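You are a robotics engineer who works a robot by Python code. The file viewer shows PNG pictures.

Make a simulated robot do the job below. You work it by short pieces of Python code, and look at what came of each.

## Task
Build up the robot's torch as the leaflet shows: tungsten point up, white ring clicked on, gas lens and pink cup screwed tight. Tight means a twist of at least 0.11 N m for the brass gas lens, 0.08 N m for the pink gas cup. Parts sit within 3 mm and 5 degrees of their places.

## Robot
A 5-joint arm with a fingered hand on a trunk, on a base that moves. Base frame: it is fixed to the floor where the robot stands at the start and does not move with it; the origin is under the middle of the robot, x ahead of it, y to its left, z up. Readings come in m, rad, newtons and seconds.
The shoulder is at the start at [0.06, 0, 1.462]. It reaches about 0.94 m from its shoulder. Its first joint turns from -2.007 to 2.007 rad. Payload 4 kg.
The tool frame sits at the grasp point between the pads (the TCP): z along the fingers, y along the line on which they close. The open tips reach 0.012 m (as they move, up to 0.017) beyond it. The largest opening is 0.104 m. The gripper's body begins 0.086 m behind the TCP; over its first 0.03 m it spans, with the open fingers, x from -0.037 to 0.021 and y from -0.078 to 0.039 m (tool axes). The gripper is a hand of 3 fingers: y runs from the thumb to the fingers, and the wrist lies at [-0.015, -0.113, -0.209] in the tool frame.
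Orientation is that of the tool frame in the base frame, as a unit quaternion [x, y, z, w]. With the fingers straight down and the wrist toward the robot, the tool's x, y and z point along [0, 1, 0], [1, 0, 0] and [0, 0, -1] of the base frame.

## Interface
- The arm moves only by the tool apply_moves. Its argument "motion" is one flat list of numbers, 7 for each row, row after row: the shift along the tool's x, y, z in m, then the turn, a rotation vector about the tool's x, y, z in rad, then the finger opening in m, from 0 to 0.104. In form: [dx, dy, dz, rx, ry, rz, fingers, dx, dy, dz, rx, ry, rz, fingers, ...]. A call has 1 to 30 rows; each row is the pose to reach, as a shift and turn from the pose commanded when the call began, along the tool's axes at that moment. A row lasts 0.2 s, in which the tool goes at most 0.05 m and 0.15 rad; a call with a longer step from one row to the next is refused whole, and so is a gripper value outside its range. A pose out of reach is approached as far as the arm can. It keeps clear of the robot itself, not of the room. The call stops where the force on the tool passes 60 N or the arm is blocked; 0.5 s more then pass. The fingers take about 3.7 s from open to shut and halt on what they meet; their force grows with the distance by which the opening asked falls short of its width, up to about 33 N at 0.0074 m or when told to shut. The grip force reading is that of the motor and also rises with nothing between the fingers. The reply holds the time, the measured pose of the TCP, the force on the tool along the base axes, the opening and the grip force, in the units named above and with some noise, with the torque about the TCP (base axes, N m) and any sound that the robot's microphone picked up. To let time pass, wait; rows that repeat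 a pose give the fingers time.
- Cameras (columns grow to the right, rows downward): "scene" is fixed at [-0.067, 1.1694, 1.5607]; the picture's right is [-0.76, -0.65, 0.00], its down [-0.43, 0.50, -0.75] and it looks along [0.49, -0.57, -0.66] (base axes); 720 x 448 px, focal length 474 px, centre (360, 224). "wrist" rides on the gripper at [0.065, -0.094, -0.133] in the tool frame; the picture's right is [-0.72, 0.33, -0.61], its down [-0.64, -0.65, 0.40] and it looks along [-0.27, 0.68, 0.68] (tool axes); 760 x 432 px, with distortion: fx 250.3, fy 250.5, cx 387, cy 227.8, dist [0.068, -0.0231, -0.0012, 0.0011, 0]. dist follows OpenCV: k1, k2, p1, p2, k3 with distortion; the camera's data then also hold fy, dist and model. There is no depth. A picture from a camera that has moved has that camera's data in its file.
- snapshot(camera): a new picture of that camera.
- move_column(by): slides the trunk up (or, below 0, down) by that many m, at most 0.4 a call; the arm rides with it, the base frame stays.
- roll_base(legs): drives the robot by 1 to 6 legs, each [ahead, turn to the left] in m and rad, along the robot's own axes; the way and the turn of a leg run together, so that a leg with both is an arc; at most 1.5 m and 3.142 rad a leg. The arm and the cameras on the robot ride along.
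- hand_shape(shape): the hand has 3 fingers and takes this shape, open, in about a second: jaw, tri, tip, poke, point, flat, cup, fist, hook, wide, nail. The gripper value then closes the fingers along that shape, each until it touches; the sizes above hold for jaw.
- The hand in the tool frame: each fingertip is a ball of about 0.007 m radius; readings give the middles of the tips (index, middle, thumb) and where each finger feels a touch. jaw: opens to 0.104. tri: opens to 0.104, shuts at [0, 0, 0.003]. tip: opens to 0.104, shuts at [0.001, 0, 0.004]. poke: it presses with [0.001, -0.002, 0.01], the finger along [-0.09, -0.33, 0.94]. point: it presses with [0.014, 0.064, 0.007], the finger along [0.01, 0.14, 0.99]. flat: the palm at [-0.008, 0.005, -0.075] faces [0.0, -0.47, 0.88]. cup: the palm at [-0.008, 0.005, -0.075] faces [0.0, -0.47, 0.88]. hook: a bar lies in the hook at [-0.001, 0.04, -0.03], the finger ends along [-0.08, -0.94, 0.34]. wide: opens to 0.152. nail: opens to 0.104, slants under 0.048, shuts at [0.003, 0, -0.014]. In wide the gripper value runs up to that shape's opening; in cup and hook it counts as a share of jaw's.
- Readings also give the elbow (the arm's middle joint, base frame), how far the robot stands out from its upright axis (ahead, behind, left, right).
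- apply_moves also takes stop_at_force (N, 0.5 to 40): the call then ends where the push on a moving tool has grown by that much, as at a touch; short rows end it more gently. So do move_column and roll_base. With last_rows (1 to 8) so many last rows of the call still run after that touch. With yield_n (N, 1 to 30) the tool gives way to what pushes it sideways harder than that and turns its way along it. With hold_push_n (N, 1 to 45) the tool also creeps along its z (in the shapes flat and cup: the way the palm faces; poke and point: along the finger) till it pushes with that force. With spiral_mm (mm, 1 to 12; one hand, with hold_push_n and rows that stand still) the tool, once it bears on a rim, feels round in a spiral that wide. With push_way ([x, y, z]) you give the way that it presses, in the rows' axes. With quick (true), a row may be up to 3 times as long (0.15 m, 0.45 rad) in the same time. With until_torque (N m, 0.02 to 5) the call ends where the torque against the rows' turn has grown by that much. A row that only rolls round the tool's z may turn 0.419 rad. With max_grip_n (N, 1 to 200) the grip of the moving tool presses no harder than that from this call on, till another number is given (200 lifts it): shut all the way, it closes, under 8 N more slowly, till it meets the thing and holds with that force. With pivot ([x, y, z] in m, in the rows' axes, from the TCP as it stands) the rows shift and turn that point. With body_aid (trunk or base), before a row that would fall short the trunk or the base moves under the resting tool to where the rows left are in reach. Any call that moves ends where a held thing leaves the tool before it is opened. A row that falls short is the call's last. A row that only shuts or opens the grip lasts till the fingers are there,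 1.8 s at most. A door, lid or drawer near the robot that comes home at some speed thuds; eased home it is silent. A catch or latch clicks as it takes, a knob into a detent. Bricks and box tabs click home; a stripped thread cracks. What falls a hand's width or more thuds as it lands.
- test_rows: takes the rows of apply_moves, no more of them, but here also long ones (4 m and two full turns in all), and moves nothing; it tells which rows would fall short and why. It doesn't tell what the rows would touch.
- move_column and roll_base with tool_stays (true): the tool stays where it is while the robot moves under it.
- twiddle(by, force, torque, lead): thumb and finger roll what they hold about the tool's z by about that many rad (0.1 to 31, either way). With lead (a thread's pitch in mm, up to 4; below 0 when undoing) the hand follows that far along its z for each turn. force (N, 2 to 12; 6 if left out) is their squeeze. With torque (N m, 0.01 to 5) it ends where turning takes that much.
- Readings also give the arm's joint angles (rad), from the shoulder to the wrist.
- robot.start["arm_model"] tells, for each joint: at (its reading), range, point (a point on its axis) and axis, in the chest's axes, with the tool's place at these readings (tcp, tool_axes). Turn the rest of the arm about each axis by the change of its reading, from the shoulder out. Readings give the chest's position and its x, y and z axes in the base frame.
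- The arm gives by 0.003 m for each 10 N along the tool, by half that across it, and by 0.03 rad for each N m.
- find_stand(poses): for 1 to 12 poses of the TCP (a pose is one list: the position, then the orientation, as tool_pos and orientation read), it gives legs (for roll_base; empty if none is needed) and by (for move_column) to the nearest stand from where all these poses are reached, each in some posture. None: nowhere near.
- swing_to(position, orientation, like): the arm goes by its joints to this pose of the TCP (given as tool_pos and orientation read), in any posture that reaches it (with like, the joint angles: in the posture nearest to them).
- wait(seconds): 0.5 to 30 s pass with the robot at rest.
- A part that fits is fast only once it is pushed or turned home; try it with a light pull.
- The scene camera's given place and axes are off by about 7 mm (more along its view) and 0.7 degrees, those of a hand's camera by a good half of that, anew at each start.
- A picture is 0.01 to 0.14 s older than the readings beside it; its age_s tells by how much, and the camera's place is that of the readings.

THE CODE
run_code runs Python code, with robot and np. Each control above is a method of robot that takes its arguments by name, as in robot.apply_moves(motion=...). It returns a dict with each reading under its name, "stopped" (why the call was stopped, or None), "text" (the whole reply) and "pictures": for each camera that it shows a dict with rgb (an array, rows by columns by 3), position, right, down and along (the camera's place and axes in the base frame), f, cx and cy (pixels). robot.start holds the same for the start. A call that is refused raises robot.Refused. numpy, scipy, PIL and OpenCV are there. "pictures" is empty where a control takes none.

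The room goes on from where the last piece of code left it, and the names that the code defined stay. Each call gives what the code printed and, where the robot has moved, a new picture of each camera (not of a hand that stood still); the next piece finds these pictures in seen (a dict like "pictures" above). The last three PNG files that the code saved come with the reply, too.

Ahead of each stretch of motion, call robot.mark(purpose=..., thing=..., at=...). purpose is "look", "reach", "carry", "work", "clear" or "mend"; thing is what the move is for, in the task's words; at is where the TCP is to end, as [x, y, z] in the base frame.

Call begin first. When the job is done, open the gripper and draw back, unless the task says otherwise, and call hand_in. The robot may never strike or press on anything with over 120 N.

Request:
begin()

```text
The code runs in /workdir/runs/start0.
time_s: 0.0
tool_pos: [0.3447, 0.0264, 1.0216]
orientation: [0.686, 0.687, 0.186, 0.153]
wrist_force: [0.0, 0.7, -0.2]
ft_torque: [0.0, -0.02, 0.0]
finger_gap: 0.1038
grip_force: 0.1
shape: jaw
fingertips: [[0.006, 0.058, 0.0035], [-0.0114, 0.0584, 0.0042], [-0.0002, -0.0592, 0.0023]]
joint angles: [-0.033, 1.623, 0.0, 2.398, 0.0, -2.011, 0.049]
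elbow: [0.3962, 0.0113, 1.4097]
trunk travel left (down, up): [-0.975, 0.015]
robot x, y, heading: [0.0002, -0.0021, 0.003]
stands out: [0.468, 0.286, 0.326, 0.326]
chest position: [-0.0001, 0.0009, 1.4628]
chest axes: [[1.0, 0.0, 0.0], [0.0, 1.0, -0.0001], [0.0, 0.0001, 1.0]]
at 0 s; pictures: scene, wrist
```

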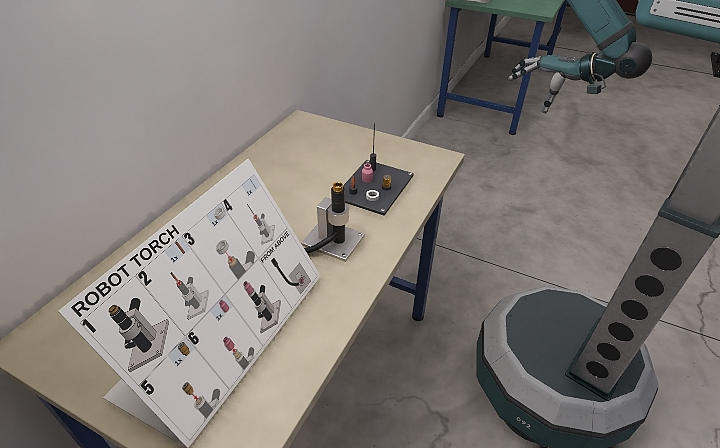

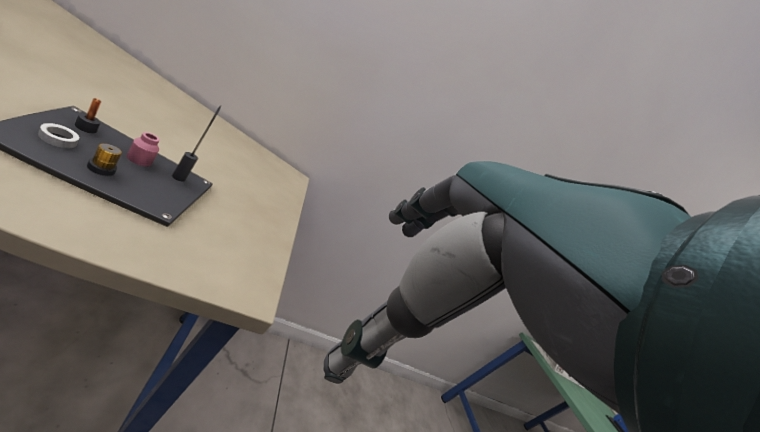

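```python
from PIL import Image
import cv2
st = robot.start
for k,v in st.items():
    if k!='pictures': print(k, v)
for c,p in st['pictures'].items():
    print(c, {k:v for k,v in p.items() if k!='rgb'})
def crop(rgb, box, s, name):
    im = Image.fromarray(np.asarray(rgb).astype(np.uint8)).crop(box)
    im = im.resize((int(im.width*s), int(im.height*s)), Image.LANCZOS)
    im.save(name)
S=st['pictures']['scene']['rgb']; W=st['pictures']['wrist']['rgb']
crop(S,(50,150,330,448),4,'leaf.png')
crop(S,(290,110,430,270),7,'parts.png')
crop(W,(0,70,240,240),5,'wparts.png')
```

```text
stopped None
text time_s: 0.0
tool_pos: [0.3447, 0.0264, 1.0216]
orientation: [0.686, 0.687, 0.186, 0.153]
wrist_force: [0.0, 0.7, -0.2]
ft_torque: [0.0, -0.02, 0.0]
finger_gap: 0.1038
grip_force: 0.1
shape: jaw
fingertips: [[0.006, 0.058, 0.0035], [-0.0114, 0.0584, 0.0042], [-0.0002, -0.0592, 0.0023]]
joint angles: [-0.033, 1.623, 0.0, 2.398, 0.0, -2.011, 0.049]
elbow: [0.3962, 0.0113, 1.4097]
trunk travel left (down, up): [-0.975, 0.015]
robot x, y, heading: [0.0002, -0.0021, 0.003]
stands out: [0.468, 0.286, 0.326, 0.326]
chest position: [-0.0001, 0.0009, 1.4628]
chest axes: [[1.0, 0.0, 0.0], [0.0, 1.0, -0.0001], [0.0, 0.0001, 1.0]]
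time_s 0.0
tool_pos [0.3447, 0.0264, 1.0216]
orientation [0.686, 0.687, 0.186, 0.153]
wrist_force [0.0, 0.7, -0.2]
ft_torque [0.0, -0.02, 0.0]
finger_gap 0.1038
grip_force 0.1
shape jaw
fingertips [[0.006, 0.058, 0.0035], [-0.0114, 0.0584, 0.0042], [-0.0002, -0.0592, 0.0023]]
joint angles [-0.033, 1.623, 0.0, 2.398, 0.0, -2.011, 0.049]
elbow [0.3962, 0.0113, 1.4097]
trunk travel left (down, up) [-0.975, 0.015]
robot x, y, heading [0.0002, -0.0021, 0.003]
stands out [0.468, 0.286, 0.326, 0.326]
chest position [-0.0001, 0.0009, 1.4628]
chest axes [[1.0, 0.0, 0.0], [0.0, 1.0, -0.0001], [0.0, 0.0001, 1.0]]
arm_model {'at': [-0.03316, 1.62246, 0.0, 2.39843, 0.0, -2.0101, 0.04957], 'range': [[-1.95477, 1.95477], [-0.31416, 2.70526], [0.0, 0.0], [0.03491, 2.56563], [0.0, 0.0], [-2.00713, 2.00713], [-3.00197, 3.00197]], 'point': [[0.06, -0.0001, -0.0999], [0.06, -0.0001, 0.0001], [0.1616, 0.0032, -0.0052], [0.3968, 0.011, -0.0548], [0.3332, 0.0089, -0.1559], [0.1476, 0.0028, -0.3097], [0.2109, 0.0049, -0.3395]], 'axis': [[0.0, 0.0001, -1.0], [-0.0331, 0.9995, 0.0001], [0.0, 0.0, 0.0], [-0.0331, 0.9995, 0.0001], [0.0, 0.0, 0.0], [-0.0331, 0.9995, 0.0001], [0.9042, 0.03, -0.426]], 'slides': [False, False, False, False, False, False, False], 'tcp': [0.3452, 0.0262, -0.4412], 'tool_axes': [[-0.012, 0.9989, 0.0449], [0.8851, -0.0103, 0.4653], [0.4653, 0.0453, -0.884]]}
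scene {'position': array([-0.067 ,  1.1694,  1.5607]), 'right': array([-0.7621, -0.6474,  0.    ]), 'down': array([-0.4272,  0.5029, -0.7514]), 'along': array([ 0.4865, -0.5727, -0.6598]), 'f': 474.1, 'cx': 360.0, 'cy': 224.0, 'age_s': 0.07}
wrist {'position': array([0.2001, 0.0877, 1.0973]), 'right': array([ 0.0132, -0.7495,  0.6618]), 'down': array([-0.3824, -0.6154, -0.6893]), 'along': array([ 0.9239, -0.244 , -0.2948]), 'f': 250.3, 'cx': 387.0, 'cy': 227.8, 'fy': 250.5, 'dist': array([ 0.068 , -0.0231, -0.0012,  0.0011,  0.    ]), 'model': 'radial', 'age_s': 0.026}
at 0 s; pictures: leaf.png, parts.png, wparts.png
```

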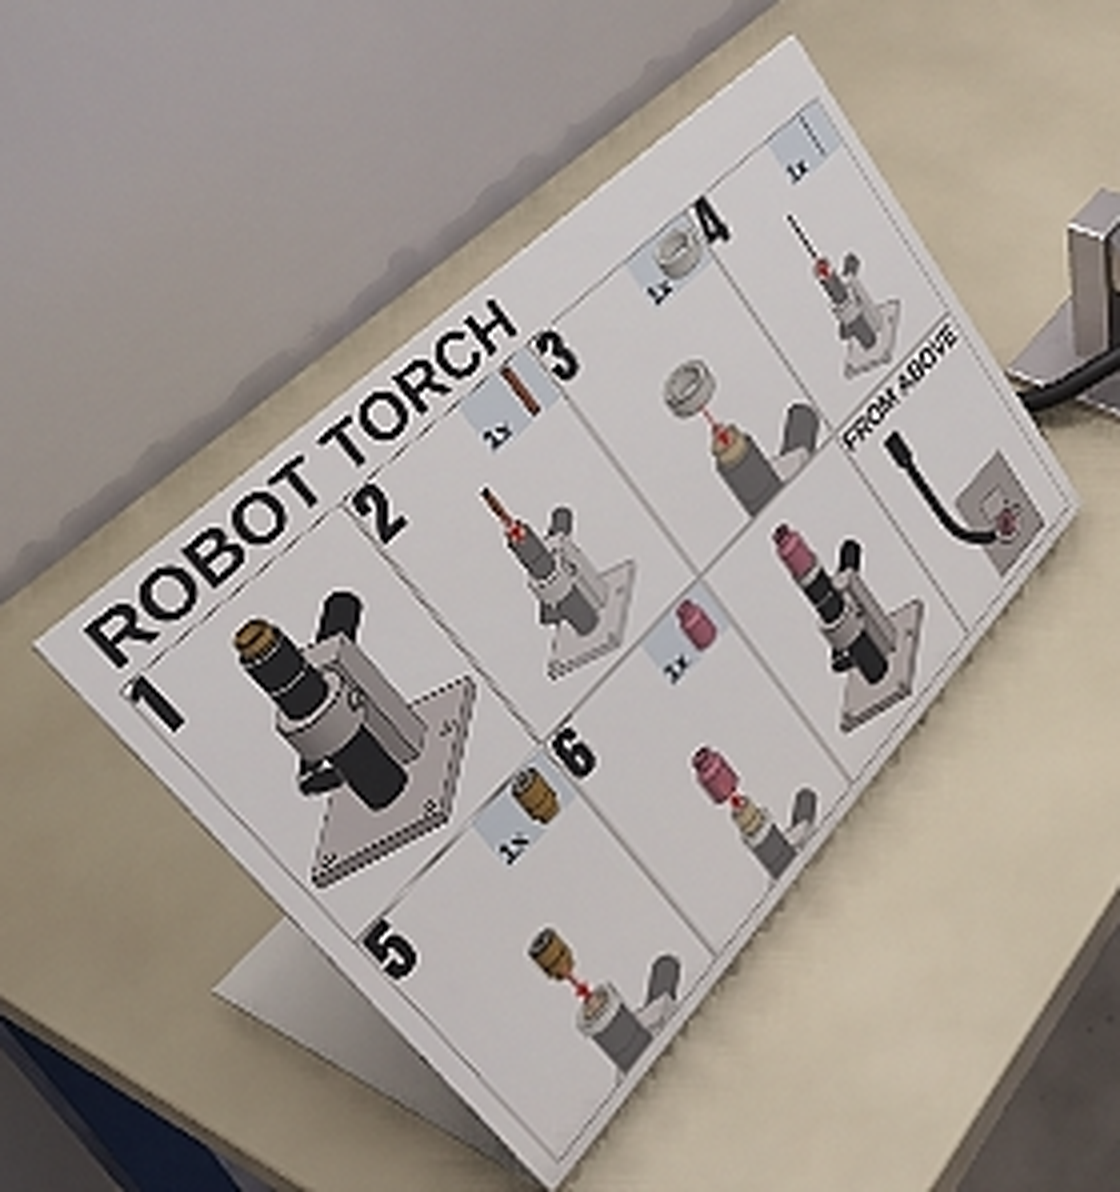

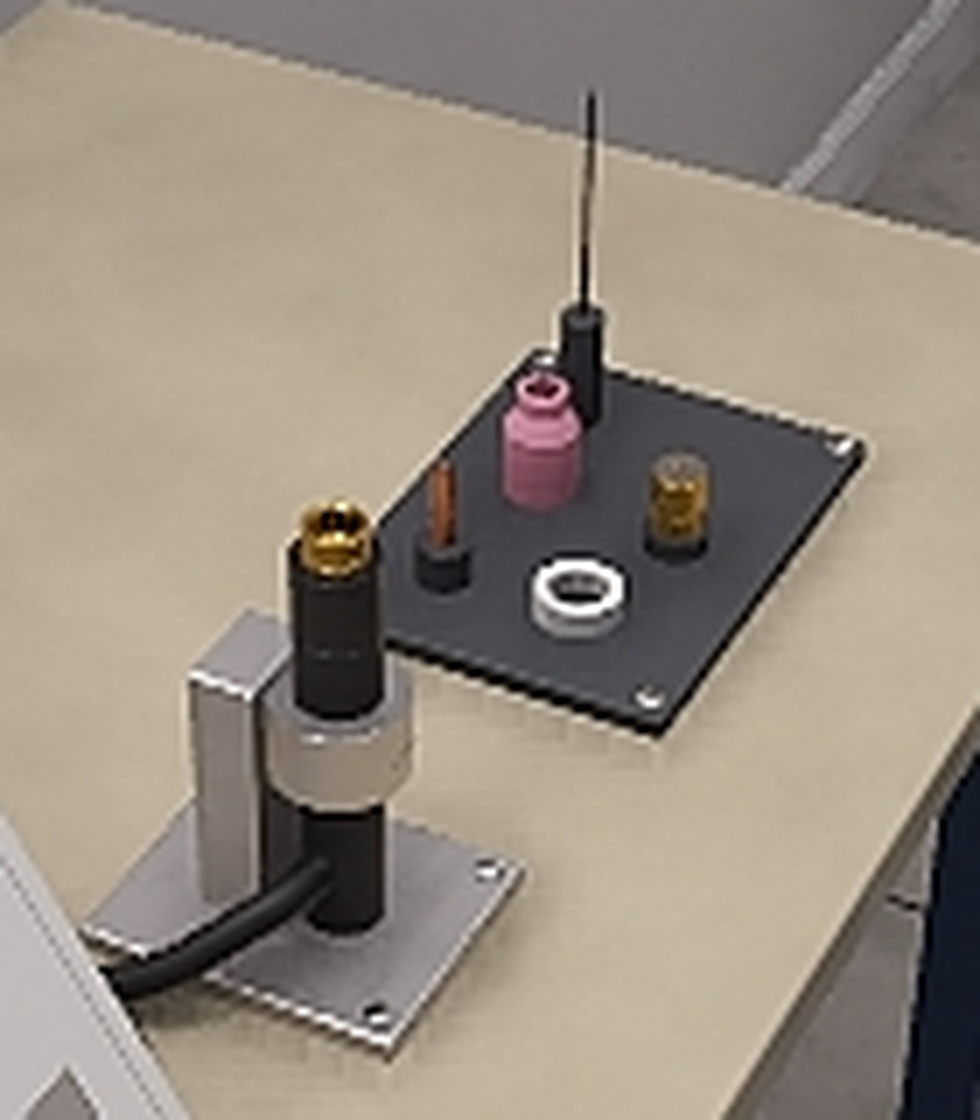

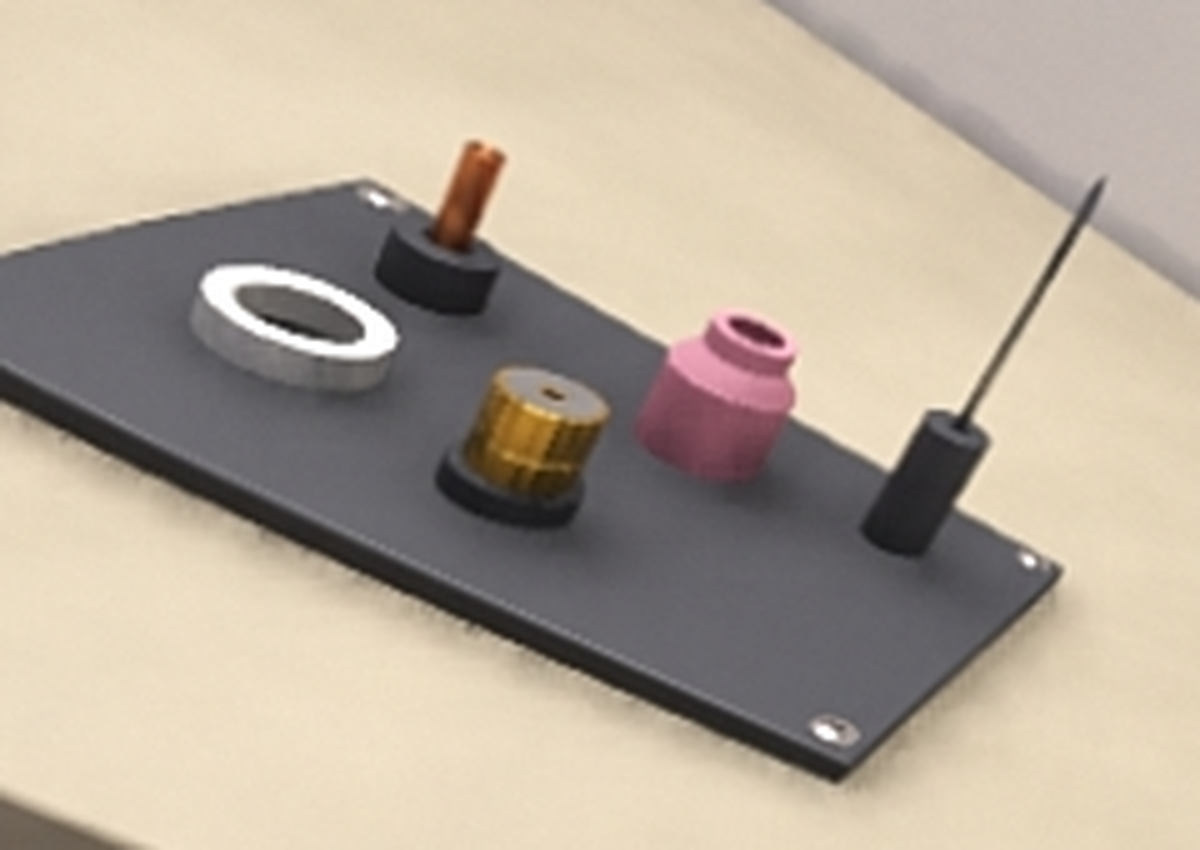

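```python
import time
from scipy.spatial.transform import Rotation as Rot
def avg(cam,n=8):
    acc=[];ps=[]
    for i in range(n):
        r=robot.snapshot(camera=cam); p=r['pictures'][cam]
        acc.append(np.asarray(p['rgb']).astype(float)); ps.append(p)
    q=dict(ps[-1]); q['rgb']=np.mean(acc,0)
    for k in ['position','right','down','along']:
        q[k]=np.mean([p[k] for p in ps],0)
    q['all']=acc
    q['r']=r
    return q
t=time.time()
S0=avg('scene',12); W0=avg('wrist',12)
print(time.time()-t)
print(S0['r']['text'])
print(np.std(S0['all'],0).mean(), np.std(W0['all'],0).mean())
src=np.float32([[58.5,311],[248.3,158.8],[320,276],[188.5,447.5]])
dst=np.float32([[0,0],[1400,0],[1400,990],[0,990]])
H=cv2.getPerspectiveTransform(src-0.5,dst)
Image.fromarray(np.clip(cv2.warpPerspective(S0['rgb'],H,(1400,990),flags=cv2.INTER_CUBIC),0,255).astype(np.uint8)).save('leaf.png')
crop(S0['rgb'],(320,115,420,225),10,'parts.png')
crop(W0['rgb'],(20,85,230,230),7,'wparts.png')
print({k:W0[k] for k in ['position','right','down','along']})
```

```text
12.438331604003906
taken
0.7159150639990397 5.656088385111673
{'position': array([0.2001, 0.0877, 1.0973]), 'right': array([ 0.0132, -0.7495,  0.6618]), 'down': array([-0.3824, -0.6154, -0.6893]), 'along': array([ 0.9239, -0.244 , -0.2948])}
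at 0 s; pictures: leaf.png, parts.png, wparts.png
```

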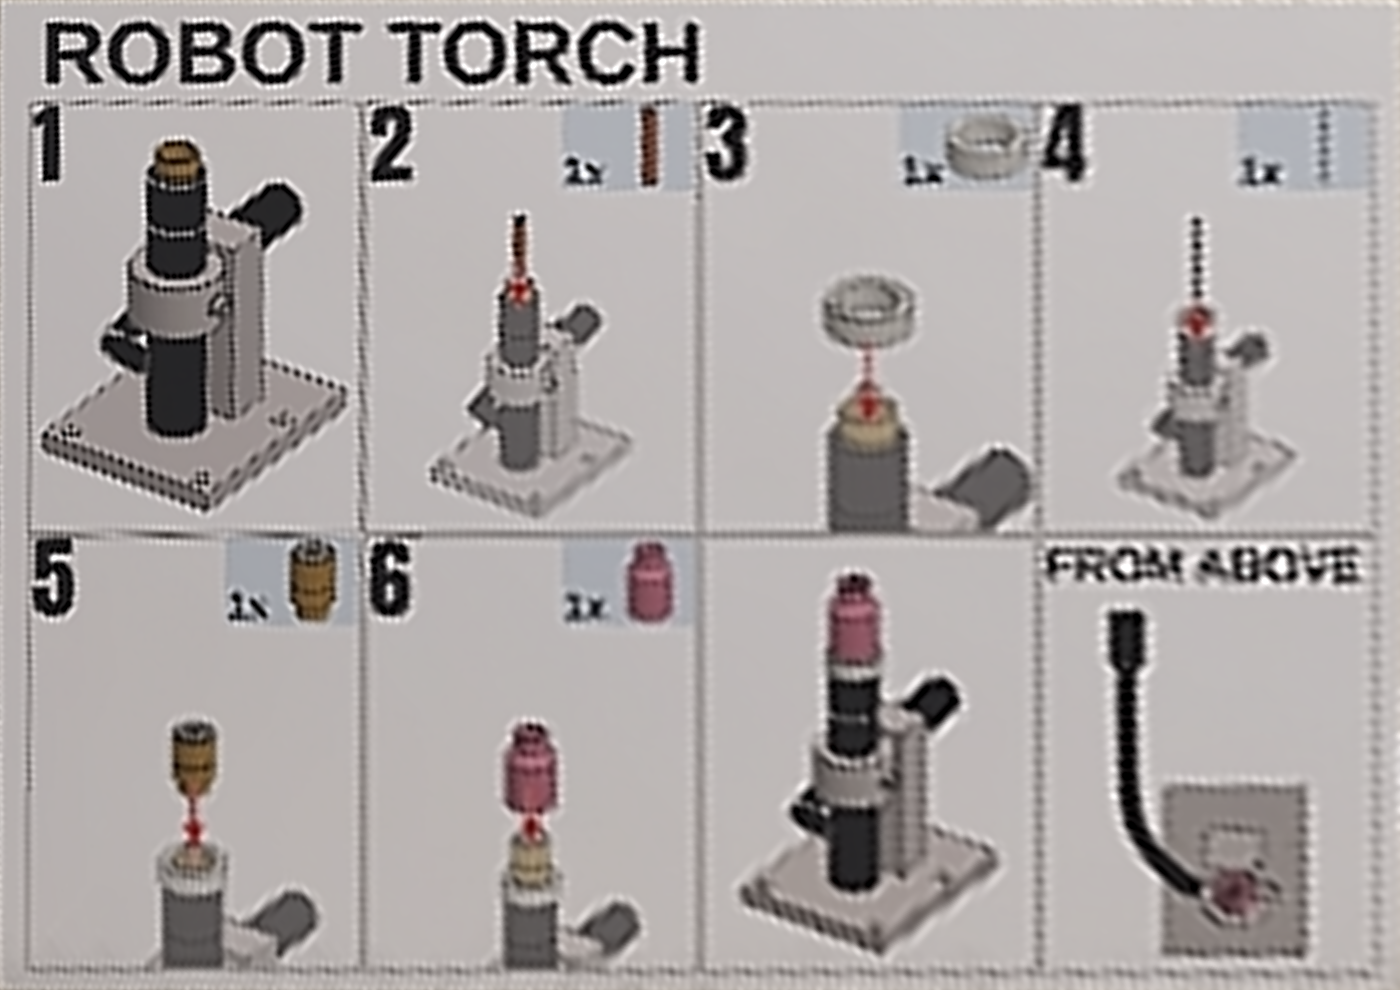

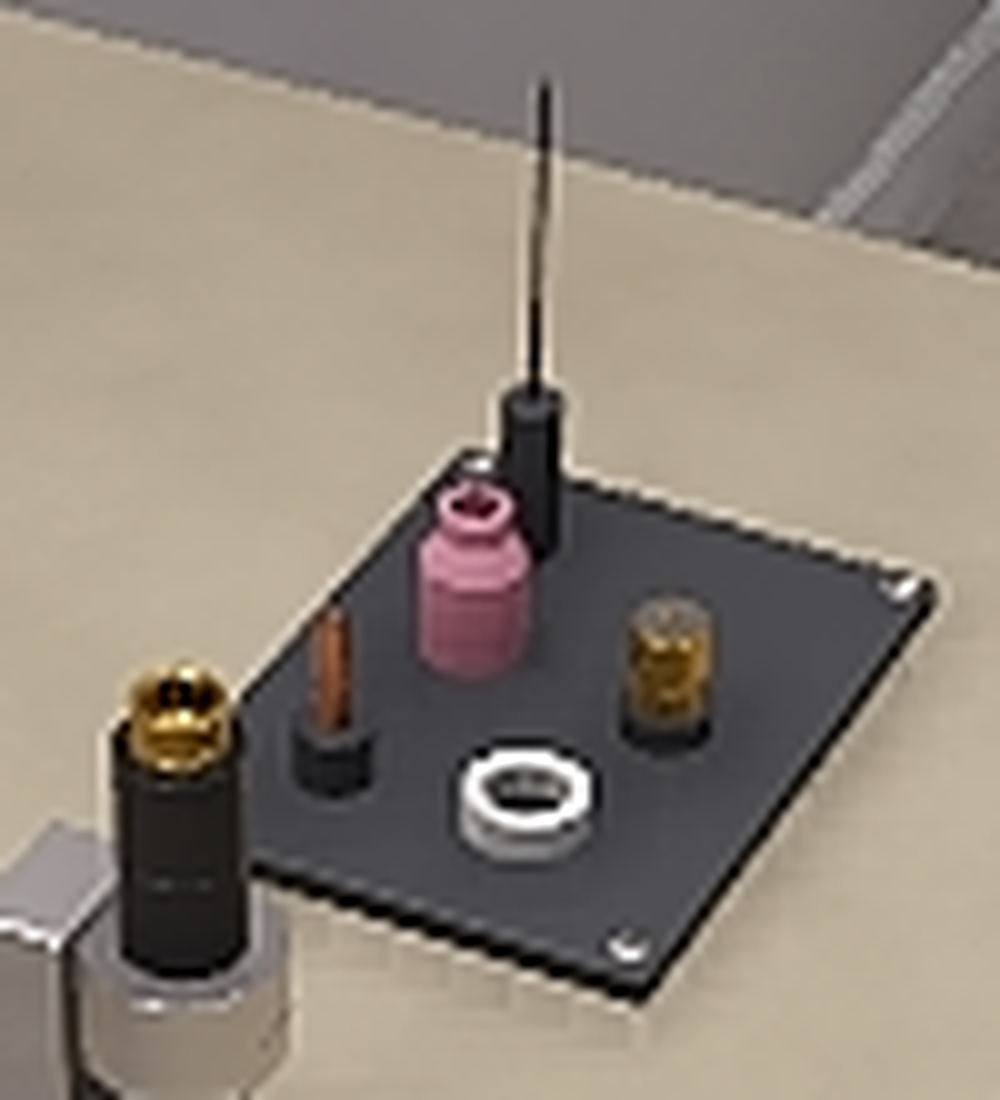

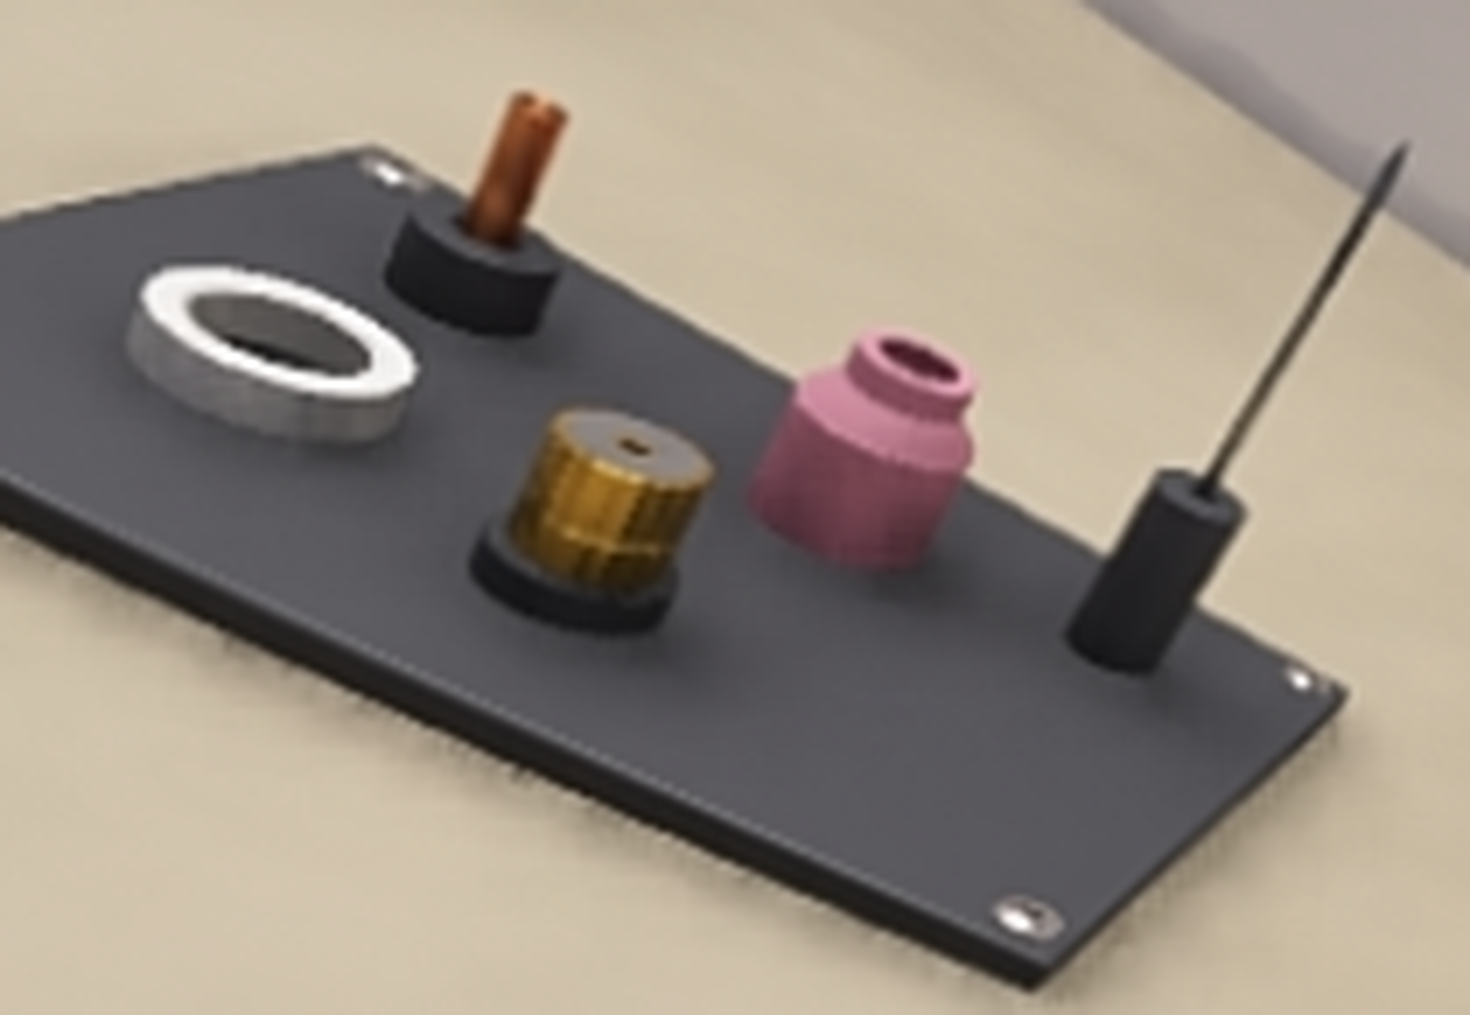

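```python
np.set_printoptions(precision=4,suppress=True,linewidth=160)
def ray(p,uv):
    if 'dist' in p:
        K=np.array([[p['f'],0,p['cx']],[0,p['fy'],p['cy']],[0,0,1]])
        x,y=cv2.undistortPointsIter(np.array([[uv]],float),K,np.array(p['dist']),None,None,(3,100,1e-10))[0,0]
    else:
        x,y=(uv[0]-p['cx'])/p['f'],(uv[1]-p['cy'])/p['f']
    d=np.array(p['right'])*x+np.array(p['down'])*y+np.array(p['along'])
    return np.array(p['position']),d/np.linalg.norm(d)
def proj(p,X):
    X=np.atleast_2d(X)-p['position']
    c=np.stack([X@p['right'],X@p['down'],X@p['along']],1)
    x=c[:,0]/c[:,2];y=c[:,1]/c[:,2]
    if 'dist' in p:
        k1,k2,p1,p2,k3=p['dist'];r2=x*x+y*y;g=1+k1*r2+k2*r2**2+k3*r2**3
        x,y=x*g+2*p1*x*y+p2*(r2+2*x*x), y*g+p1*(r2+2*y*y)+2*p2*x*y
    return np.stack([p['f']*x+p['cx'],p.get('fy',p['f'])*y+p['cy']],1)
def tri(rays):
    A=np.zeros((3,3));b=np.zeros(3)
    for o,d in rays:
        M=np.eye(3)-np.outer(d,d);A+=M;b+=M@o
    X=np.linalg.solve(A,b)
    return X,[round(float(np.linalg.norm(np.cross(X-o,d))),4) for o,d in rays]
def cp(off,s,xy): return (off[0]+xy[0]/s, off[1]+xy[1]/s)
fs={k:cp((320,115),10,v) for k,v in dict(wtip=(545,75),whold=(533,400),cup=(476,503),lens=(672,620),collet=(333,612),chold=(333,732),ring=(528,789),sNR=(902,587),sNL=(628,945),sFR=(482,463),torch=(181,695)).items()}
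fw0={k:cp((20,85),7,v) for k,v in dict(wtip=(1406,143),whold=(1203,493),cup=(918,360),lens=(634,445),collet=(541,103),chold=(488,238),ring=(279,335),sNR=(1028,917),sFR=(1306,680),sFL=(393,172)).items()}
try:
    for k in fs:
        if k in fw0: print(k,*tri([ray(S0,fs[k]),ray(W0,fw0[k])]))
except Exception as e: print(e)
print(cv2.__version__)
```

```text
wtip [0.6266 0.2947 0.9405] [0.003, 0.003]
whold [0.6278 0.2963 0.8406] [0.0037, 0.0037]
cup [0.6092 0.3434 0.8381] [0.0031, 0.0031]
lens [0.5466 0.338  0.8264] [0.004, 0.004]
collet [0.6003 0.4119 0.8423] [0.002, 0.002]
chold [0.6006 0.4135 0.8066] [0.0041, 0.0041]
ring [0.5486 0.3951 0.8016] [0.0033, 0.0033]
sNR [0.5378 0.2427 0.7907] [0.0048, 0.0048]
sFR [0.6641 0.2737 0.7922] [0.0034, 0.0034]
4.12.0
at 0 s; pictures: none, as the robot has not moved
```

```python
def onz(p,uv,z):
    o,d=ray(p,uv); return o+d*(z-o[2])/d[2]
for n,uv in dict(tNR=(464,155),tFR=(298,111),tFL=(0,355),tN=(285,447),leafBR=(320,277),leafBL=(188.5,447.5),leafback=(103,398)).items():
    print(n,onz(S0,uv,0.785))
for n,uv in dict(p1=(525,870),p2=(388,1045),p3=(85,930),tb=(345,908),s1=(488,870),s2=(376,1015)).items():
    print(n,onz(S0,cp((290,110),7,uv),0.793))
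for z in (0.94,0.95,0.96,0.97,0.98): print(z,onz(S0,fs['torch'],z))
for z in (1.0,1.05,1.08,1.1): print('leaf top R',z,onz(S0,(248.3,158.8),z), onz(S0,(58.5,311),z))
am=st['arm_model']
def fk(q):
    T=np.eye(4)
    for i in range(7):
        a=np.array(am['axis'][i]); 
        if np.linalg.norm(a)<0.5: continue
        a=a/np.linalg.norm(a); p=np.array(am['point'][i])
        R=Rot.from_rotvec(a*(q[i]-am['at'][i])).as_matrix()
        M=np.eye(4);M[:3,:3]=R;M[:3,3]=p-R@p;T=T@M
    M=np.eye(4);M[:3,:3]=np.array(am['tool_axes']).T;M[:3,3]=am['tcp']
    return T@M
T0=fk(am['at'])
print('wrist in tool',T0[:3,:3].T@(np.array(am['point'][5])-T0[:3,3]),'roll axis',T0[:3,:3].T@am['axis'][6])
def Rdown(p):
    d=np.array(p[:2])-np.array([0.06,0.0008]); r=np.linalg.norm(d)
    psi=np.arctan2(d[1],d[0])-np.arcsin(0.0151/r)
    c,s=np.cos(psi),np.sin(psi)
    return np.array([[-s,c,0],[c,s,0],[0,0,-1]]).T
def pose(p): return list(map(float,p))+list(map(float,Rot.from_matrix(Rdown(p)).as_quat()))
P=[[0.6,0.412,0.83],[0.549,0.395,0.80],[0.627,0.295,0.9],[0.627,0.295,1.05],[0.609,0.343,0.815],[0.5,0.59,0.96],[0.5,0.59,1.1]]
r=robot.find_stand(poses=[pose(p) for p in P]); print(r['text'])
crop(S0['rgb'],(295,170,375,270),11,'parts.png')
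crop(S0['rgb'],(490,20,660,130),7,'hand.png')
crop(W0['rgb'],(300,150,540,400),5,'whand.png')
```

```text
tNR [0.4706 0.0591 0.785 ]
tFR [1.0432 0.1885 0.785 ]
tFL [0.78   1.2211 0.785 ]
tN [0.2439 0.9905 0.785 ]
leafBR [0.4576 0.6877 0.785 ]
leafBL [0.362  1.0918 0.785 ]
leafback [0.5489 1.1386 0.785 ]
p1 [0.4658 0.5237 0.793 ]
p2 [0.4458 0.6166 0.793 ]
p3 [0.5591 0.6421 0.793 ]
tb [0.4999 0.5777 0.793 ]
s1 [0.4754 0.5319 0.793 ]
s2 [0.4579 0.6089 0.793 ]
0.94 [0.5122 0.5617 0.94  ]
0.95 [0.5029 0.5715 0.95  ]
0.96 [0.4936 0.5813 0.96  ]
0.97 [0.4842 0.5911 0.97  ]
0.98 [0.4749 0.6009 0.98  ]
leaf top R 1.0 [0.6633 0.6763 1.    ] [0.5605 1.1211 1.    ]
leaf top R 1.05 [0.5982 0.7203 1.05  ] [0.5046 1.1254 1.05  ]
leaf top R 1.08 [0.5591 0.7467 1.08  ] [0.471 1.128 1.08 ]
leaf top R 1.1 [0.5331 0.7643 1.1   ] [0.4486 1.1297 1.1   ]
wrist in tool [-0.0151 -0.1135 -0.2092] roll axis [-0.      0.6018  0.7987]
legs: None
by: None
at 0 s; pictures: scene, wrist, parts.png, hand.png, whand.png
```

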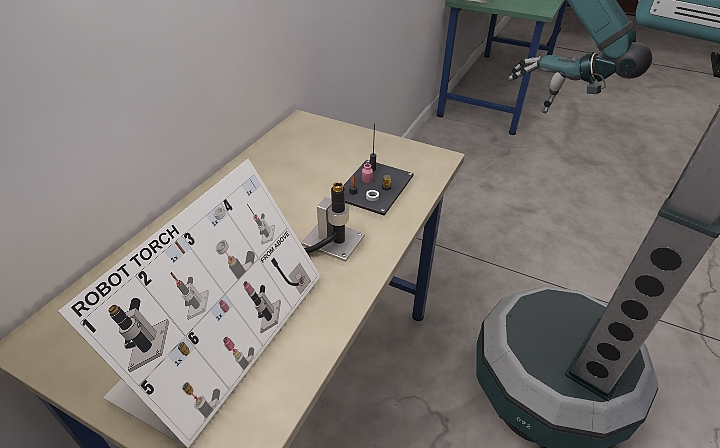

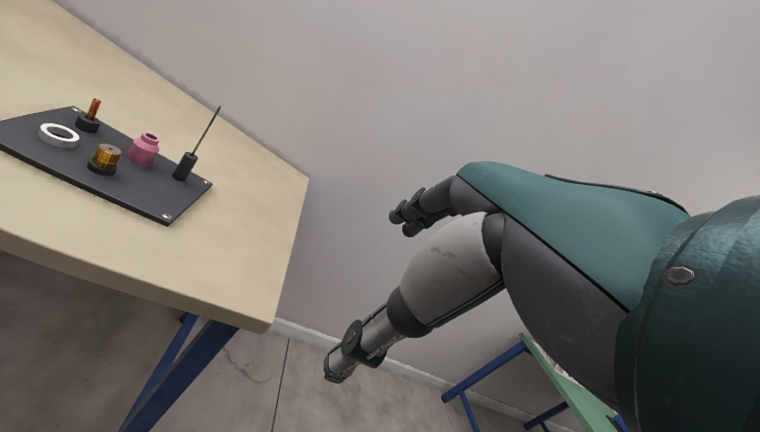

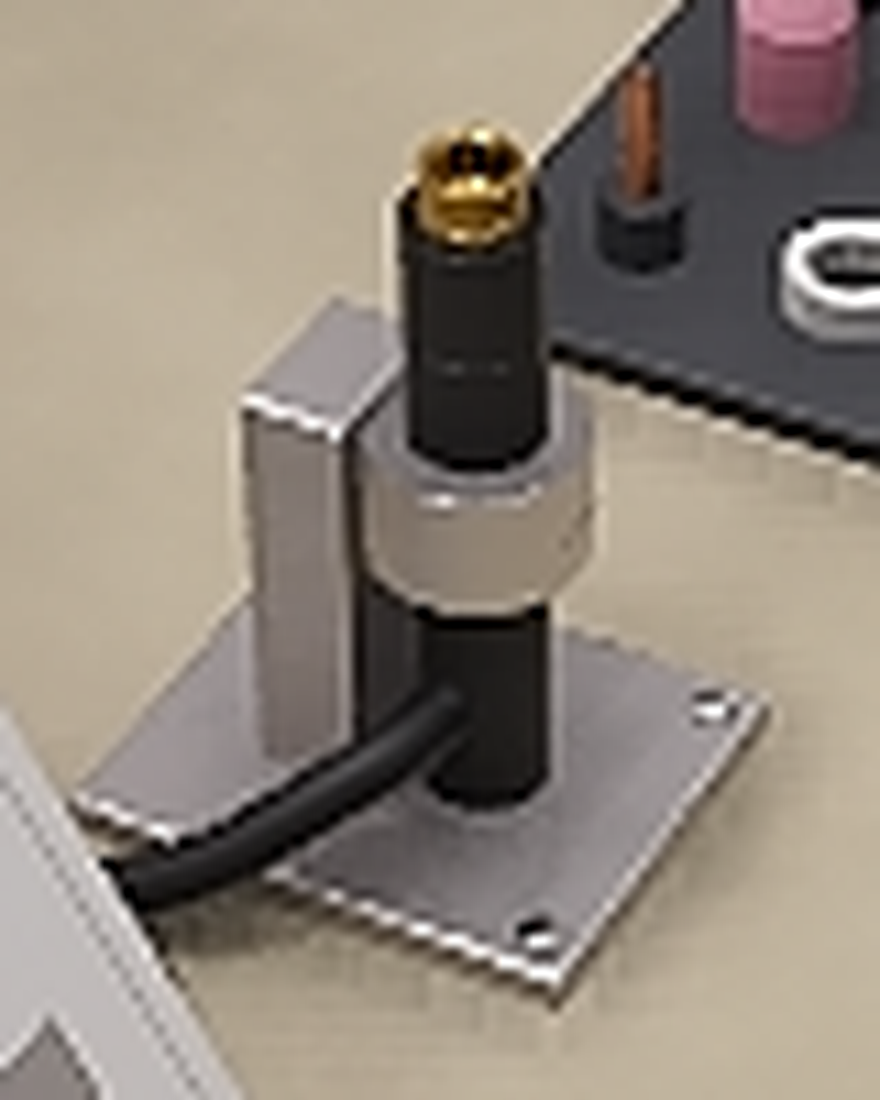

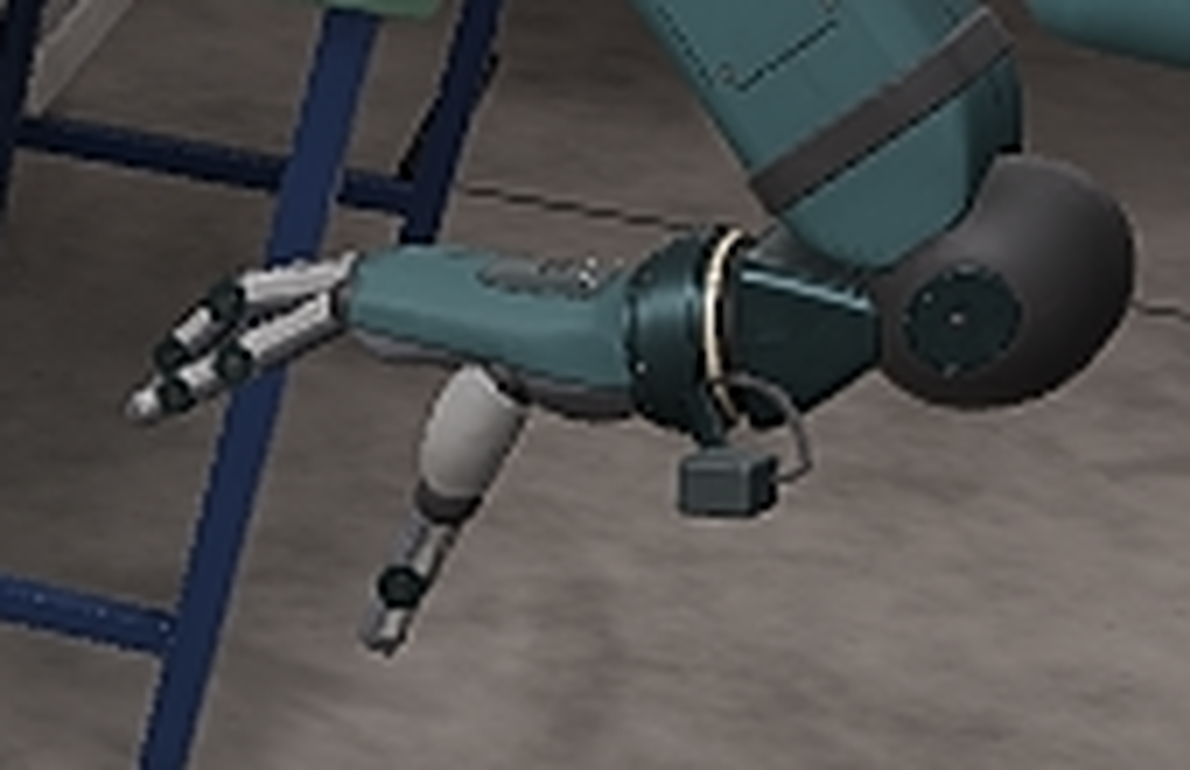

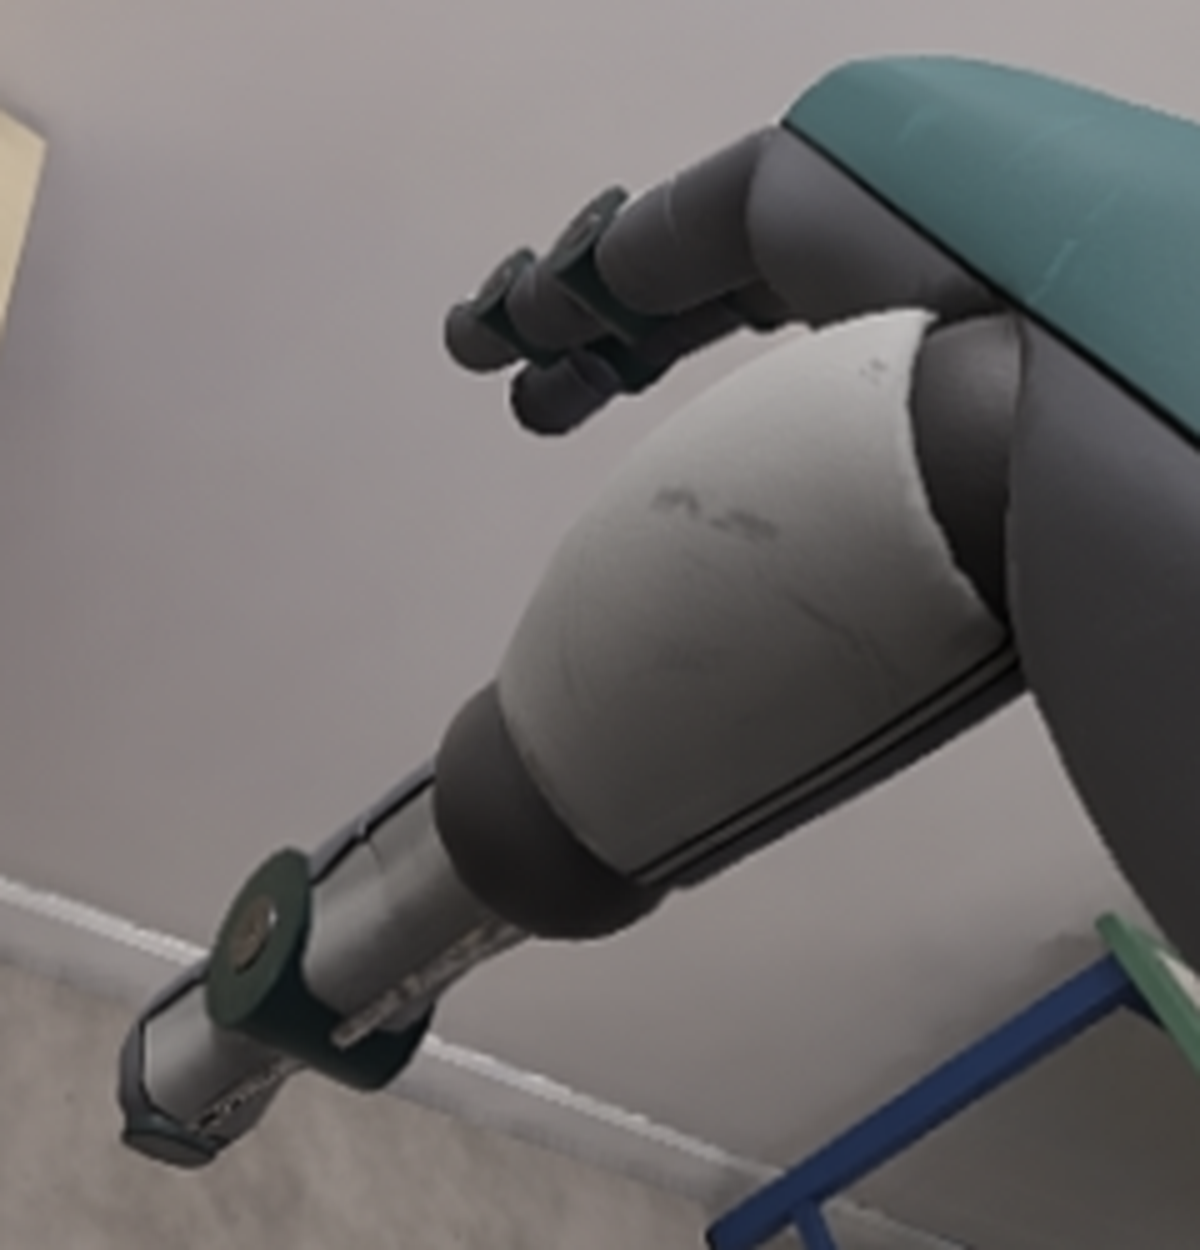

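```python
from scipy.optimize import least_squares
IDX=[0,1,3,5,6]
def ik(p,R,cz,q0=(-0.6,1.5,1.0,0,0)):
    def f(x):
        q=np.zeros(7);q[IDX]=x;T=fk(q)
        return np.r_[T[:3,3]+[0,0.0009,cz]-p,0.3*Rot.from_matrix(T[:3,:3]@R.T).as_rotvec()]
    rg=np.array(am['range'])[IDX]
    s=least_squares(f,q0,bounds=(rg[:,0],rg[:,1]))
    return s.x,np.linalg.norm(s.fun)
for cz in (1.46,1.36,1.3,1.25):
    print(cz)
    for p in P: print('  ',p,*ik(np.array(p),Rdown(p),cz))
pc=np.array(st['tool_pos']); Rc=Rot.from_quat(st['orientation']).as_matrix()
def row(p,R,g,p0=None,R0=None):
    p0=pc if p0 is None else p0; R0=Rc if R0 is None else R0
    return list(map(float,np.r_[R0.T@(np.array(p)-p0),Rot.from_matrix(R0.T@R).as_rotvec(),g]))
for p in ([0.6,0.412,0.92],[0.6,0.412,0.83],[0.5,0.577,1.0]):
    print(robot.test_rows(motion=row(p,Rdown(p),0.04))['text'])
```

```text
1.46
   [0.6, 0.412, 0.83] [-0.6285  2.1031  0.2148  0.1714  0.0002] 0.006277752259916636
   [0.549, 0.395, 0.8] [-0.6544  1.976   0.6151 -0.0953 -0.    ] 1.4385428654805489e-05
   [0.627, 0.295, 0.9] [-0.455   1.5999  1.0946 -0.1987 -0.    ] 1.7801596095371148e-05
   [0.627, 0.295, 1.05] [-0.455   1.1759  1.4836 -0.1637 -0.    ] 2.1322983711991734e-05
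   [0.609, 0.343, 0.815] [-0.5341  1.9796  0.5409 -0.0247 -0.    ] 1.5549628371947052e-05
   [0.5, 0.59, 0.96] [-0.9089  1.7122  0.5796  0.2041 -0.    ] 1.575584342576603e-05
   [0.5, 0.59, 1.1] [-0.9089  1.2782  1.0375  0.1801  0.    ] 1.7736982841330244e-05
1.36
   [0.6, 0.412, 0.83] [-0.6286  1.5952  0.9622 -0.0615 -0.    ] 1.7679885218259905e-05
   [0.549, 0.395, 0.8] [-0.6545  1.5797  1.1524 -0.2363 -0.    ] 1.6490497833306842e-05
   [0.627, 0.295, 0.9] [-0.455   1.3073  1.3848 -0.1962 -0.    ] 2.01491950931099e-05
   [0.627, 0.295, 1.05] [-0.455   0.9343  1.6112 -0.0497 -0.    ] 2.3670539206823318e-05
   [0.609, 0.343, 0.815] [-0.5341  1.5683  1.1036 -0.1761 -0.    ] 1.7773992917786993e-05
   [0.5, 0.59, 0.96] [-0.9089  1.3788  0.9579  0.1591  0.    ] 1.717094854529343e-05
   [0.5, 0.59, 1.1] [-0.9089  1.0665  1.1454  0.284   0.    ] 1.9152049116155434e-05
1.3
   [0.6, 0.412, 0.83] [-0.6286  1.4127  1.1544 -0.0712 -0.    ] 1.8881183298220943e-05
   [0.549, 0.395, 0.8] [-0.6545  1.4007  1.3372 -0.2421 -0.    ] 1.77535219114381e-05
   [0.627, 0.295, 0.9] [-0.455   1.1505  1.5004 -0.1551 -0.    ] 2.1557740565936232e-05
   [0.627, 0.295, 1.05] [-0.455   0.8039  1.6466  0.0454 -0.    ] 2.5079058562421397e-05
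   [0.609, 0.343, 0.815] [-0.5341  1.3902  1.2854 -0.1797 -0.    ] 1.9108596665154097e-05
   [0.5, 0.59, 0.96] [-0.9089  1.2317  1.0686  0.1956  0.    ] 1.8019998271806108e-05
   [0.5, 0.59, 1.1] [-0.9089  0.9636  1.1581  0.3742  0.    ] 2.0001110975350126e-05
1.25
   [0.6, 0.412, 0.83] [-0.6286  1.278   1.2697 -0.0519 -0.    ] 1.9882256056970278e-05
   [0.549, 0.395, 0.8] [-0.6545  1.2631  1.4552 -0.2225 -0.    ] 1.880603186778329e-05
   [0.627, 0.295, 0.9] [-0.455   1.0276  1.5707 -0.1025 -0.    ] 2.273152048360246e-05
   [0.627, 0.295, 1.05] [-0.4551  0.7054  1.6531  0.1373 -0.    ] 2.6252816723521016e-05
   [0.609, 0.343, 0.815] [-0.5341  1.2547  1.3995 -0.1583 -0.    ] 2.0220757800967826e-05
   [0.5, 0.59, 0.96] [-0.9089  1.1246  1.125   0.2463  0.    ] 1.87275320994334e-05
   [0.5, 0.59, 1.1] [-0.9089  0.8924  1.1407  0.4628  0.    ] 2.0708589918360816e-05
would fall short: row 1 (row 1: the arm can't take that pose from this posture; short by 0.464 m and 0.768 rad; another posture of the arm reaches the last pose; with body_aid the robot looks for a place from which the rows are in reach)
fingertips at the last pose, as now bent (base frame): [[0.644, 0.451, 0.916], [0.655, 0.438, 0.915], [0.553, 0.377, 0.917]]
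would fall short: row 1 (row 1: joint 4 at its end (1 is at the shoulder); short by 0.491 m and 0.768 rad; the last pose is in reach with the trunk moved by -0.15 m; with body_aid the robot looks for a place from which the rows are in reach)
fingertips at the last pose, as now bent (base frame): [[0.644, 0.451, 0.826], [0.655, 0.438, 0.825], [0.553, 0.377, 0.827]]
would fall short: row 1 (row 1: joint 4 at its end (1 is at the shoulder); short by 0.569 m and 0.995 rad; another posture of the arm reaches the last pose; with body_aid the robot looks for a place from which the rows are in reach)
fingertips at the last pose, as now bent (base frame): [[0.532, 0.626, 0.996], [0.546, 0.616, 0.995], [0.464, 0.531, 0.997]]
at 0 s; pictures: scene, wrist
```

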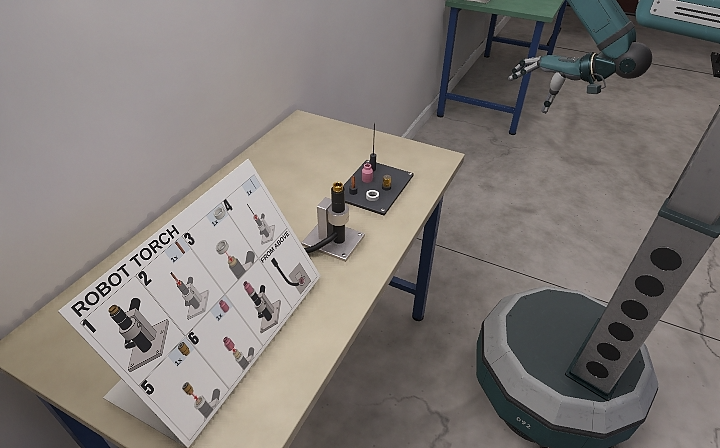

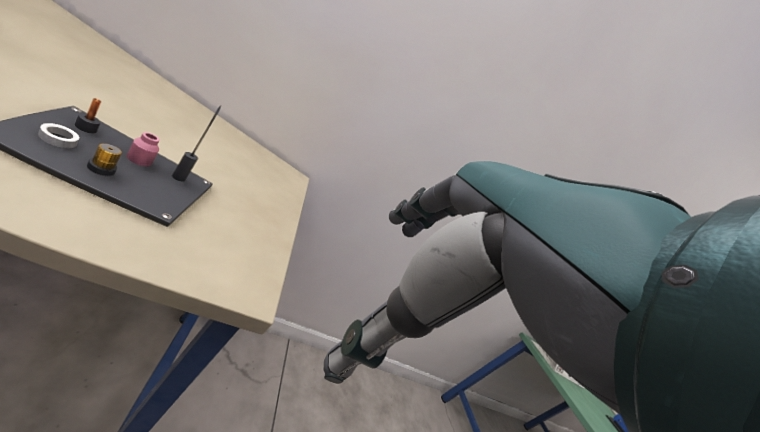

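```python
LOG=[];VIEWS={'W0':W0}
W0['read']=st
def show(r):
    global last
    LOG.append({k:v for k,v in r.items() if k!='pictures'}); last=r
    skip=('elbow','trunk travel','stands out','chest axes')
    print('\n'.join(l for l in r['text'].split('\n') if not l.startswith(skip)),'\nstopped:',r['stopped'],'\n')
    return r
def meas(r=None):
    r=last if r is None else r
    return np.array(r['tool_pos']),Rot.from_quat(r['orientation']).as_matrix()
def Rman(p,pitch,roll,cz):
    def f(x):
        q=np.zeros(7);q[IDX]=[x[0],x[1],x[2],pitch-x[1]-x[2],roll];return fk(q)[:3,3]+[0,0.0009,cz]-p
    x=least_squares(f,(-0.4,1.4,1.6)).x
    q=np.zeros(7);q[IDX]=[x[0],x[1],x[2],pitch-x[1]-x[2],roll]
    return fk(q)[:3,:3],q
PITCH=sum(ik(np.array(P[0]),Rdown(P[0]),1.3)[0][1:4])
def bez(pts,t):
    pts=[np.array(p,float) for p in pts]
    while len(pts)>1: pts=[a+(b-a)*t for a,b in zip(pts,pts[1:])]
    return pts[0]
def ease(t): return 0.35*t+0.65*(3*t*t-2*t**3)
robot.mark(purpose='reach',thing='copper collet',at=[0.600,0.412,0.838])
show(robot.hand_shape(shape='tip'))
show(robot.move_column(by=-0.13))
pc,Rc=meas(); q=last['joint angles']; cz=last['chest position'][2]
p1=np.array([0.505,0.335,0.915]); n=12; rows=[]
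for i in range(1,n+1):
    t=ease(i/n); p=bez([pc,[0.39,0.22,0.93],p1],t)
    R,_=Rman(p,(q[1]+q[3]+q[5])*(1-t)+PITCH*t,q[6]*(1-t),cz)
    rows+=row(p,R,0.104+(0.04-0.104)*i/n)
print(robot.test_rows(motion=rows)['text'])
print(np.abs(np.diff(np.array(rows).reshape(-1,7),axis=0)).max(0))
```

```text
time_s: 0.9
tool_pos: [0.3447, 0.0264, 1.0216]
orientation: [0.686, 0.687, 0.186, 0.153]
wrist_force: [0.7, -0.5, -1.0]
ft_torque: [-0.02, 0.0, 0.0]
finger_gap: 0.0987
grip_force: 0.0
shape: tip
fingertips: [[0.0007, 0.0581, 0.0036], [-0.0092, -0.0025, -0.0419], [-0.0002, -0.0592, 0.0023]]
joint angles: [-0.033, 1.623, 0.0, 2.398, 0.0, -2.011, 0.049]
robot x, y, heading: [0.0002, -0.0021, 0.003]
chest position: [-0.0001, 0.0009, 1.4628] 
stopped: None 

time_s: 3.1
tool_pos: [0.3445, 0.0266, 0.8913]
orientation: [0.685, 0.687, 0.186, 0.153]
wrist_force: [-0.5, 0.1, -0.5]
ft_torque: [0.02, -0.02, -0.02]
finger_gap: 0.0986
grip_force: 0.0
shape: tip
fingertips: [[-0.0001, 0.0577, 0.0018], [-0.0091, -0.0032, -0.0466], [-0.0004, -0.0595, 0.0024]]
joint angles: [-0.033, 1.621, 0.0, 2.4, 0.0, -2.011, 0.051]
robot x, y, heading: [0.0002, -0.0021, 0.003]
chest position: [-0.0007, 0.0005, 1.3326] 
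stopped: None 

every row is in reach
fingertips at the last pose, as now bent (base frame): [[0.554, 0.368, 0.913], [0.509, 0.325, 0.962], [0.457, 0.3, 0.913]]
[0.0351 0.0171 0.0104 0.0525 0.0316 0.0849 0.0053]
at 3 s; pictures: scene, wrist
```

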